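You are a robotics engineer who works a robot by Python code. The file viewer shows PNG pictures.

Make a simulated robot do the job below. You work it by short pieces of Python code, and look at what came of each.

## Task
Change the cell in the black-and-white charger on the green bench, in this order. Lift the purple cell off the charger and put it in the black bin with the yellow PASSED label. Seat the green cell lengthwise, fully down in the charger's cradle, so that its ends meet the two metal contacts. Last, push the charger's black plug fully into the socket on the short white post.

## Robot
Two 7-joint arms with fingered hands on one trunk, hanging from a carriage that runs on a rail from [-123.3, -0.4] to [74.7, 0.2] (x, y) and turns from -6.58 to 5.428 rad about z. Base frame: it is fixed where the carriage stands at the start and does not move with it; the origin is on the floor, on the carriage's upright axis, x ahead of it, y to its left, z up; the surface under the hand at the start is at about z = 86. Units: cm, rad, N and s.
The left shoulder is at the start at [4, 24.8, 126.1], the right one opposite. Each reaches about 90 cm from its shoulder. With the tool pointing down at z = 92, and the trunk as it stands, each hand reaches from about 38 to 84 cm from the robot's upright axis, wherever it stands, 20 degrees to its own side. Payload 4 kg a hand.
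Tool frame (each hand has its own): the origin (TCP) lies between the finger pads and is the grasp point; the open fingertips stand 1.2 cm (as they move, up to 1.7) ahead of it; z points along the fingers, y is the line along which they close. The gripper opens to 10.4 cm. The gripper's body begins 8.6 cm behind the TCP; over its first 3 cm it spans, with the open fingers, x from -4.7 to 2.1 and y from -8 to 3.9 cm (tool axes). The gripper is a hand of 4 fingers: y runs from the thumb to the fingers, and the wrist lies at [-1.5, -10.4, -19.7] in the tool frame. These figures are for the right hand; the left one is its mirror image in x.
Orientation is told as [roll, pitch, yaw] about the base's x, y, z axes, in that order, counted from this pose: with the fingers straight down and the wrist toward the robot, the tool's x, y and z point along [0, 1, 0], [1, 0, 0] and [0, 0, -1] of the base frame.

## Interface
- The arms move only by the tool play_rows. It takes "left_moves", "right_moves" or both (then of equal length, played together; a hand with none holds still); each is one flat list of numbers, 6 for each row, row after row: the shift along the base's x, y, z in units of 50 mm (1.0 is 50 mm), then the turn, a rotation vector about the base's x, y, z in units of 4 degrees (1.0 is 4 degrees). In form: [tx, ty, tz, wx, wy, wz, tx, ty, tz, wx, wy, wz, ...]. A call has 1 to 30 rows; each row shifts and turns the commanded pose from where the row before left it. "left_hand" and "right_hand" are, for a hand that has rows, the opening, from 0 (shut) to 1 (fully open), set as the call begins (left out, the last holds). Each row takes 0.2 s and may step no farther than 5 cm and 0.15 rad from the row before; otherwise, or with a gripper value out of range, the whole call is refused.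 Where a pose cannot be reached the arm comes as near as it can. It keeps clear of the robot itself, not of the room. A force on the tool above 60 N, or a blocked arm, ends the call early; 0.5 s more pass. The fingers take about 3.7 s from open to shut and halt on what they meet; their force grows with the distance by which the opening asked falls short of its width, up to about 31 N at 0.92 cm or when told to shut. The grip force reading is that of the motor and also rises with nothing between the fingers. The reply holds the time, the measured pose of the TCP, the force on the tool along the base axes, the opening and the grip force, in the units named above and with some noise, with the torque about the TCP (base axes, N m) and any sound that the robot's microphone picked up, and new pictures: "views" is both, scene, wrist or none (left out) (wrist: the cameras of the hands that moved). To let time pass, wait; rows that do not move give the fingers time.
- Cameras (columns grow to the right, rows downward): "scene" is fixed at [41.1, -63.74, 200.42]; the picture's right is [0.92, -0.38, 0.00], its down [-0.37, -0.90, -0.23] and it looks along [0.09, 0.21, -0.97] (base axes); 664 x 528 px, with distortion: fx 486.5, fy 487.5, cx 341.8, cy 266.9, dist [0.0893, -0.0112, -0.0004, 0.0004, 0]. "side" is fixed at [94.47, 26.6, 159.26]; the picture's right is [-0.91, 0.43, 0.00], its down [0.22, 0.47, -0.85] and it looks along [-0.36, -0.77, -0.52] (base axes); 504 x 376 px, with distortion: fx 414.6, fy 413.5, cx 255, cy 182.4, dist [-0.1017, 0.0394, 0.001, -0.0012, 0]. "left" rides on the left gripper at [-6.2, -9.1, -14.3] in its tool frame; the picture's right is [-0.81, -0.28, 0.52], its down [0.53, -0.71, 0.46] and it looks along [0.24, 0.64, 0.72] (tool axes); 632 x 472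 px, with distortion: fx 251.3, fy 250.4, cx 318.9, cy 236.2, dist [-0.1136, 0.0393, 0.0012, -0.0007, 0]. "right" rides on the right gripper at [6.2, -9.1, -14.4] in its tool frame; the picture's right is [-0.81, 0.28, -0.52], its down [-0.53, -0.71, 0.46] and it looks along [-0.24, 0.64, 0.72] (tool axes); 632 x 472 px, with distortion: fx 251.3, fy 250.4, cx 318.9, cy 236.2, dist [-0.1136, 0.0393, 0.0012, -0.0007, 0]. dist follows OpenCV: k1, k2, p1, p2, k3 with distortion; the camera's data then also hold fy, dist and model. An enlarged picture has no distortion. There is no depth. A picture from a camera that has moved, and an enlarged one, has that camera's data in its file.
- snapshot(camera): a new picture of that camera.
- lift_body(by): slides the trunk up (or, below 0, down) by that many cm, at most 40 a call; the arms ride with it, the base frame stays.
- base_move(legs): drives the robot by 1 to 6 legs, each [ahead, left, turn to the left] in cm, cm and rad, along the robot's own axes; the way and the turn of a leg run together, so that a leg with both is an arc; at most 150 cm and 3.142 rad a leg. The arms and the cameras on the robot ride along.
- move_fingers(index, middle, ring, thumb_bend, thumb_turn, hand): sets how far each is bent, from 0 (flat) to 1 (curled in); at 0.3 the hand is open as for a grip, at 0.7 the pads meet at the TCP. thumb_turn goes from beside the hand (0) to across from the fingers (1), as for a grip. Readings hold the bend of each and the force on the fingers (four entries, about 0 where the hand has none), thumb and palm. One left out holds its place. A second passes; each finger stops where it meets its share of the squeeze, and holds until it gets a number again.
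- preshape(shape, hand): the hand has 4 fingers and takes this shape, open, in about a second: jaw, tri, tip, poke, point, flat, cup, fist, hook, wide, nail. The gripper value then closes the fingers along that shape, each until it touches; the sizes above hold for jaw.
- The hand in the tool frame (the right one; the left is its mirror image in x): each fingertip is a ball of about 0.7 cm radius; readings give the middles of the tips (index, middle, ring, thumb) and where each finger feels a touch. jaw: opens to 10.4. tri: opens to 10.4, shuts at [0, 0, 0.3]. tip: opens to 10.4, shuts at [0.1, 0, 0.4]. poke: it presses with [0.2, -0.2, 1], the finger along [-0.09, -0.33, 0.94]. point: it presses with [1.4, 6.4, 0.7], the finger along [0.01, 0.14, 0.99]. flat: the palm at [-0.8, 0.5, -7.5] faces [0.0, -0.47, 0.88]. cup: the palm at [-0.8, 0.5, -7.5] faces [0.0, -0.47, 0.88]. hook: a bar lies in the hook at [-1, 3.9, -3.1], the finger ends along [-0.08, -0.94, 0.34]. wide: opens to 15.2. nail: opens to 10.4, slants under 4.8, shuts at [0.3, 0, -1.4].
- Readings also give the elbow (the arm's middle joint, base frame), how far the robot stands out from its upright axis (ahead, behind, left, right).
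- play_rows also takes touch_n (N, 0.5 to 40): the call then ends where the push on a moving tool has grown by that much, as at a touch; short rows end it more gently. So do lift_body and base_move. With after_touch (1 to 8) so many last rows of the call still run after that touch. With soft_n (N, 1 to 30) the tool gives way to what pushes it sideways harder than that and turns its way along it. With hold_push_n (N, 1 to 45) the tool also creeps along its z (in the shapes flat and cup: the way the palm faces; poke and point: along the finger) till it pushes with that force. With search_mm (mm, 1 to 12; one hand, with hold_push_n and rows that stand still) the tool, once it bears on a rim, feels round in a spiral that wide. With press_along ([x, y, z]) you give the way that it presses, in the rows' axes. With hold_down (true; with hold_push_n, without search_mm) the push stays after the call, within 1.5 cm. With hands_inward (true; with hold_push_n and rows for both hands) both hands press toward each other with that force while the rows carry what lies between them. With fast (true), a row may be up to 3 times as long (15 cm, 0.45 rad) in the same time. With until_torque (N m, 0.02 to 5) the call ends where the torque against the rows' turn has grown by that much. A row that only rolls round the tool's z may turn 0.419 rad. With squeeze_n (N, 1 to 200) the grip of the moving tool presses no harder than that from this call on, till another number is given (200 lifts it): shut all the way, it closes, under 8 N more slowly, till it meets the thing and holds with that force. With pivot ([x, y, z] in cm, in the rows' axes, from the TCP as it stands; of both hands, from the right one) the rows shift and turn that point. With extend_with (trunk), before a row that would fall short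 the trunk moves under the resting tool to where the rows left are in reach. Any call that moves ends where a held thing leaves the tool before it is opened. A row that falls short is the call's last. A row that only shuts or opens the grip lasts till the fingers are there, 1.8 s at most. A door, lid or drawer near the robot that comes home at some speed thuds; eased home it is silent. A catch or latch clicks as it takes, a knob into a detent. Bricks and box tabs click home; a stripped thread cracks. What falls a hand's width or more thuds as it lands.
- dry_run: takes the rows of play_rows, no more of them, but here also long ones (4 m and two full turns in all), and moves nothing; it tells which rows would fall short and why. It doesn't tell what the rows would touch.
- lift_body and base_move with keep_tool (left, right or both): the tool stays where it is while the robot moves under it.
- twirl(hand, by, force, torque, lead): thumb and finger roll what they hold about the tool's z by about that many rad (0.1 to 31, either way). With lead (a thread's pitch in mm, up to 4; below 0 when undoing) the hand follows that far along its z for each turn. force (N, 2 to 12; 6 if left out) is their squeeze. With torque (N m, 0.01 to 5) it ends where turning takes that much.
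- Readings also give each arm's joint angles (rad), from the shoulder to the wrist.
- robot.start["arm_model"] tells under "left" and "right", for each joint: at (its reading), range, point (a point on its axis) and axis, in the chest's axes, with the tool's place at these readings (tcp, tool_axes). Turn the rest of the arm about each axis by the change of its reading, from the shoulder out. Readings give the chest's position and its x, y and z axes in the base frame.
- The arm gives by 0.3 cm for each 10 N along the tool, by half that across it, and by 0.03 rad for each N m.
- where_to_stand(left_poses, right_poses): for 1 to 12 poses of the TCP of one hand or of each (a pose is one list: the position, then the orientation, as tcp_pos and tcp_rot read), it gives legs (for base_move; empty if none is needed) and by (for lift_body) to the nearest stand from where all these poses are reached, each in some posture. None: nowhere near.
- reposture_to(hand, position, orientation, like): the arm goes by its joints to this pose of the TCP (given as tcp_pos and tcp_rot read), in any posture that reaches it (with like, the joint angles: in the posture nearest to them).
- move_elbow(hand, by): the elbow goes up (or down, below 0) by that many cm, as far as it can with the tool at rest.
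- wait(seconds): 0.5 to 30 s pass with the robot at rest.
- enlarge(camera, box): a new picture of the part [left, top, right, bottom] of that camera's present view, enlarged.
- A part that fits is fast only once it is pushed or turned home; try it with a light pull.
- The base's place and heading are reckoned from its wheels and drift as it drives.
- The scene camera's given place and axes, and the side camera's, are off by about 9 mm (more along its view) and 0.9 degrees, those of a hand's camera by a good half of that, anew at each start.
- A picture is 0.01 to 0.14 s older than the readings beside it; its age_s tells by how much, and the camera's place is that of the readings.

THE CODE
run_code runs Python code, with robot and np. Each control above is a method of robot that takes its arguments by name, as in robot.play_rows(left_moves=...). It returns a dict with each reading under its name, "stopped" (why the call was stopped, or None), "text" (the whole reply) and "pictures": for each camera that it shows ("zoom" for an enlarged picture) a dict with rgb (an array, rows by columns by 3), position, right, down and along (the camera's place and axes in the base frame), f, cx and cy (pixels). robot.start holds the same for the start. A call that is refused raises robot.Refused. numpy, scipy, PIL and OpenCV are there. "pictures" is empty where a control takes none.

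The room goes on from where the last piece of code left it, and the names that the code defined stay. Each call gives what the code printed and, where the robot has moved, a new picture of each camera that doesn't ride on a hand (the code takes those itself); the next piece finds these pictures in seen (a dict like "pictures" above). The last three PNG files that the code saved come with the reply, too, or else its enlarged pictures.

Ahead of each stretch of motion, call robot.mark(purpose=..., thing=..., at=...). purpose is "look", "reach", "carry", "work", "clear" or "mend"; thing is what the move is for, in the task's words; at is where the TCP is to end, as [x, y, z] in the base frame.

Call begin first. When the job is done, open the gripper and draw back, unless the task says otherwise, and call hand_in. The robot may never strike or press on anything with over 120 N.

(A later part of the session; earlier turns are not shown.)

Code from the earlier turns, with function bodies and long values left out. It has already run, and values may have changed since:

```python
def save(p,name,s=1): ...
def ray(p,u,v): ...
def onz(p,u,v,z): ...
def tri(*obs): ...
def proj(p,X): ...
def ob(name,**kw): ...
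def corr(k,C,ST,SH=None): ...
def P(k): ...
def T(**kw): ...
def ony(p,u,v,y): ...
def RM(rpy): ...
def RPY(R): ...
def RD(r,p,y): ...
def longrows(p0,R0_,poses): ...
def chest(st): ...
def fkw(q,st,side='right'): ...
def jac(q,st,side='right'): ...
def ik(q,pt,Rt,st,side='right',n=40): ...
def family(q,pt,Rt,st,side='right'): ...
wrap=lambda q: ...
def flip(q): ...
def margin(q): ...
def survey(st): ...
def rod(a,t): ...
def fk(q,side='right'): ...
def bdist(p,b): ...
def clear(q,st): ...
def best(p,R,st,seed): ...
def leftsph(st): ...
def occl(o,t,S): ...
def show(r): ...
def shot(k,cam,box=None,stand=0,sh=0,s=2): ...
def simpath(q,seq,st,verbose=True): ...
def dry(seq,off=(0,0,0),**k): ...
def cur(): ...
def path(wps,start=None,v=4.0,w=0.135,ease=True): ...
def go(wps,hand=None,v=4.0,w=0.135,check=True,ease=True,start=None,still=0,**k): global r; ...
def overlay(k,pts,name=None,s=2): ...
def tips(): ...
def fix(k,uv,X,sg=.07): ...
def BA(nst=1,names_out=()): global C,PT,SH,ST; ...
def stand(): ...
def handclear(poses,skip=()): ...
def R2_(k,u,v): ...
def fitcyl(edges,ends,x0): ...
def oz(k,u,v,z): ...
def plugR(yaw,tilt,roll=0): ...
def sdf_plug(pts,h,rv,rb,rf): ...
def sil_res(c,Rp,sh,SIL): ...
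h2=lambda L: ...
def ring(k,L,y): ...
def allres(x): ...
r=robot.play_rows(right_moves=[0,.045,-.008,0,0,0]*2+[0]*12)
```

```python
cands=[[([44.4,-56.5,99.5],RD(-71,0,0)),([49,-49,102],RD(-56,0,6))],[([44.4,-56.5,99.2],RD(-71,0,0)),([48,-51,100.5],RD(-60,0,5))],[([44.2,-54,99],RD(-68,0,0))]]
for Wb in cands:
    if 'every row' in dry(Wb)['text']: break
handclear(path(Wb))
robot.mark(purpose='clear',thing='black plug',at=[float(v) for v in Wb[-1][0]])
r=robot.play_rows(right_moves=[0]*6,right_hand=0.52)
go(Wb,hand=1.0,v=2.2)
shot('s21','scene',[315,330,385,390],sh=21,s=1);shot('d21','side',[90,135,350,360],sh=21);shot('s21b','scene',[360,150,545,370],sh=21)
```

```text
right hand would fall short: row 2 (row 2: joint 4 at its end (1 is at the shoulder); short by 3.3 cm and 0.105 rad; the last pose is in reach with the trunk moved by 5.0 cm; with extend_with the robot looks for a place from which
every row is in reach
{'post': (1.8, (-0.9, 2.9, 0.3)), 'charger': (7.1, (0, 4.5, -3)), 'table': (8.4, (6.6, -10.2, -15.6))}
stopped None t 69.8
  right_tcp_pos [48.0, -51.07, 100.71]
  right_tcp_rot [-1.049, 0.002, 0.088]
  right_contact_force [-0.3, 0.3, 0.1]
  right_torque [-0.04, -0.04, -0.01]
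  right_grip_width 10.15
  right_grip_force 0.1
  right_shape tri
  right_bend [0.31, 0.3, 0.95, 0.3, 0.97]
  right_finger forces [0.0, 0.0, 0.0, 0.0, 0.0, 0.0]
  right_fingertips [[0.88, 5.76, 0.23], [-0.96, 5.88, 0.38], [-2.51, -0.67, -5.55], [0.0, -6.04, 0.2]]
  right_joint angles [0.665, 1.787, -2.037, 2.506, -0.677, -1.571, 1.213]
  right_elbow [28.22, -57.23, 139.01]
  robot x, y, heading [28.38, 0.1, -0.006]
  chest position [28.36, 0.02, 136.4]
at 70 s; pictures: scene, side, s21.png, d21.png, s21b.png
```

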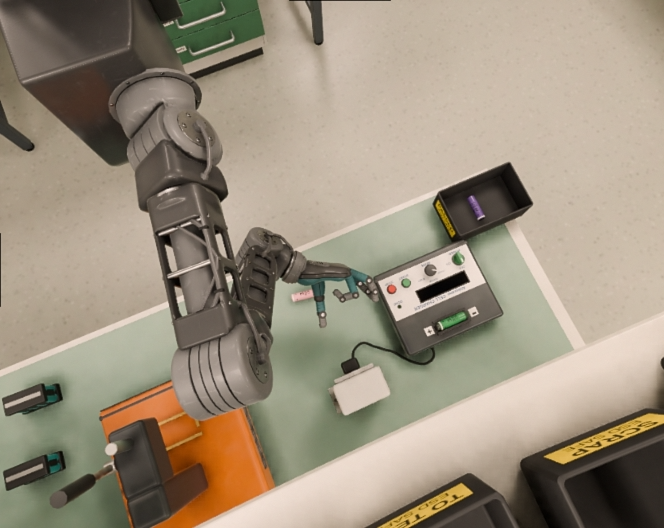

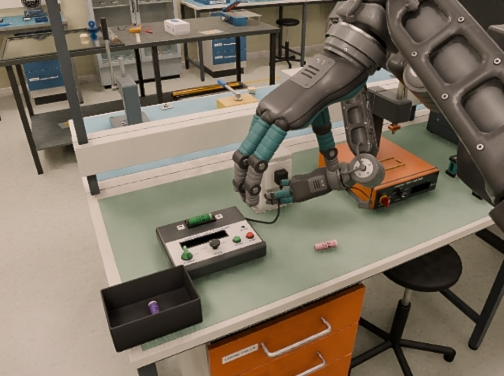

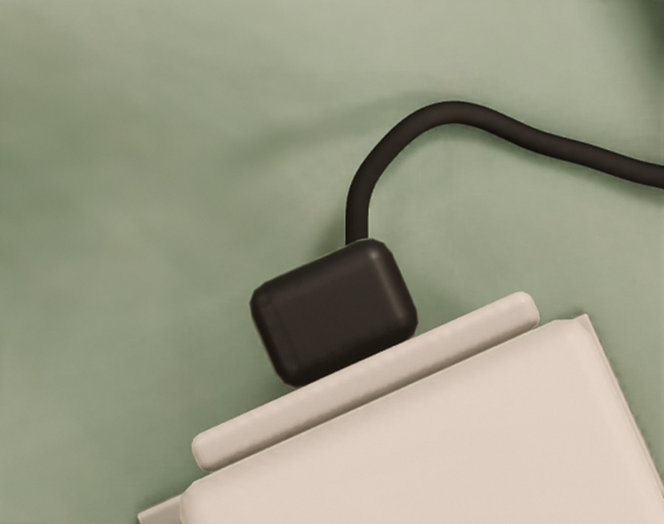

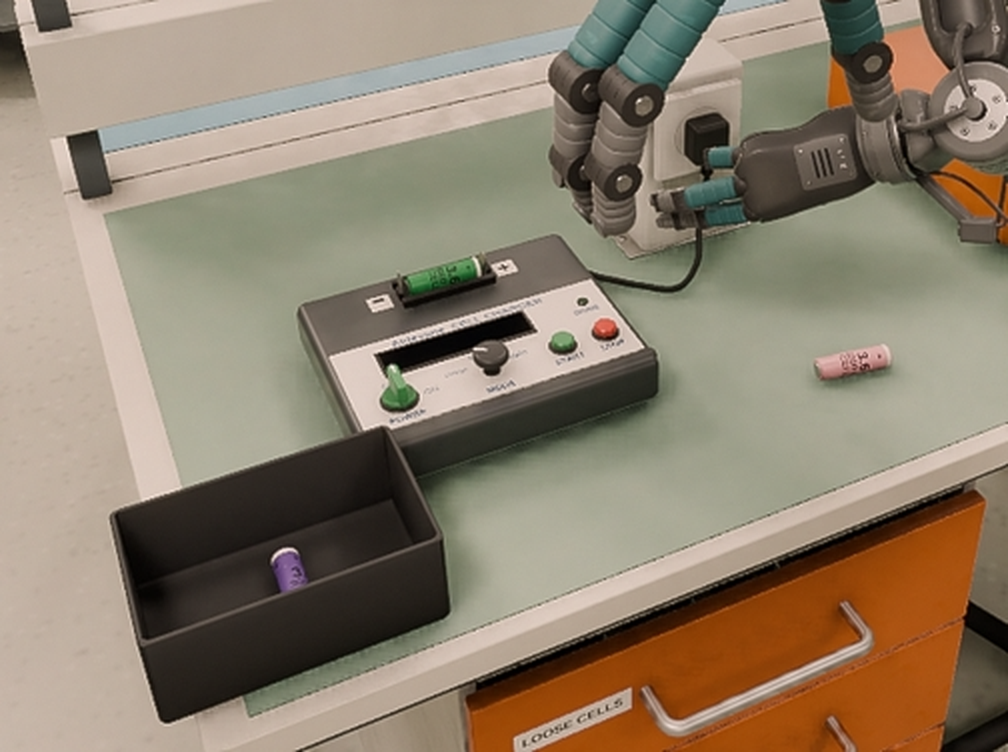

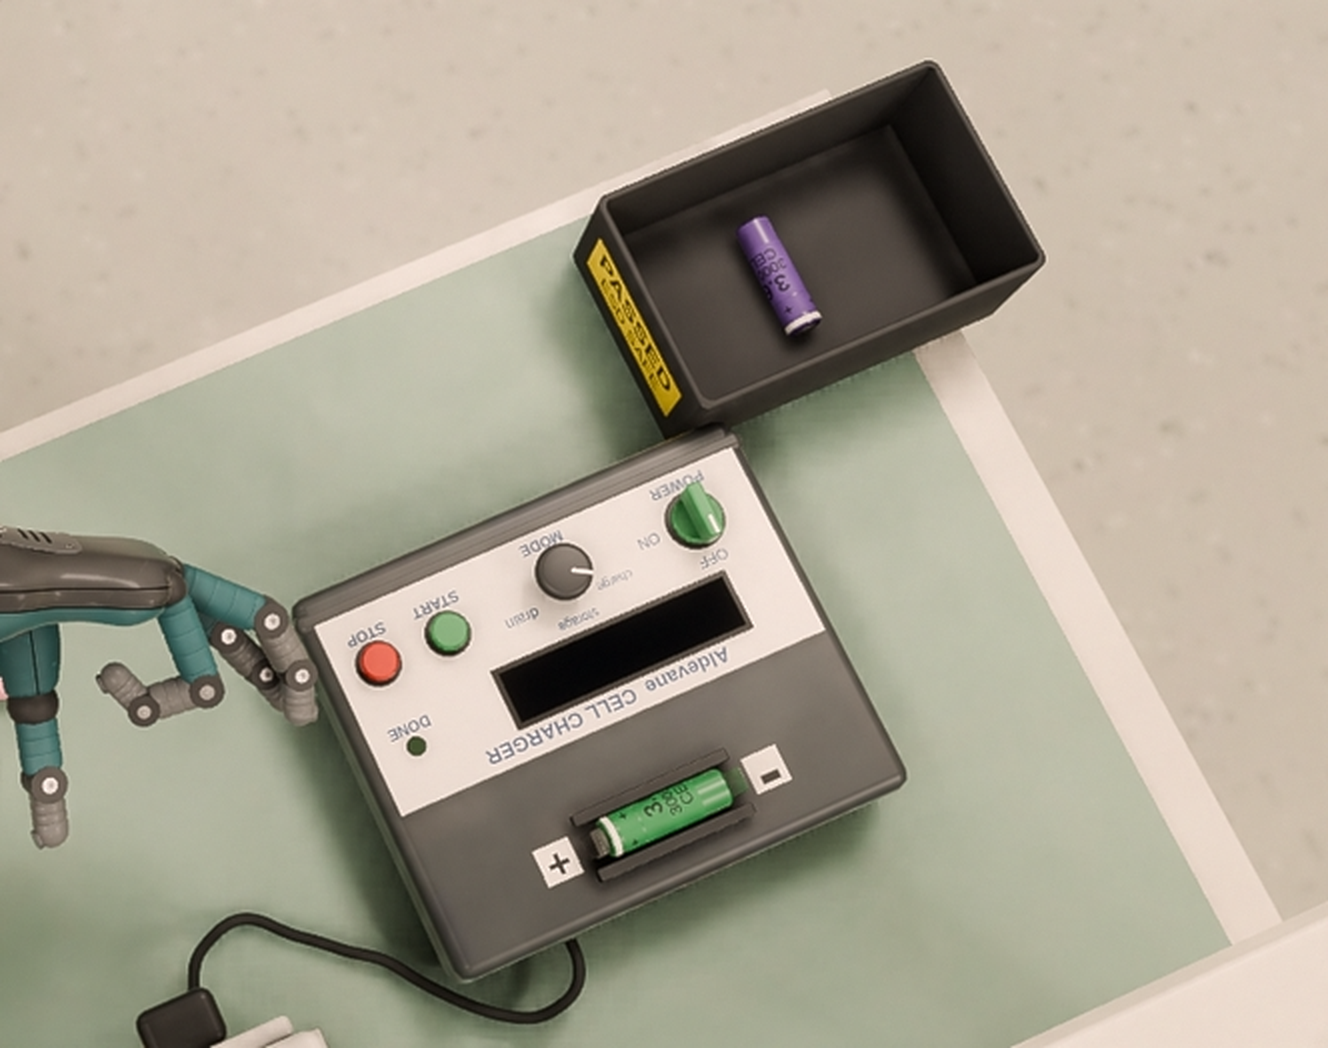

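Request:
hand_in()

```text
Handed in.
```

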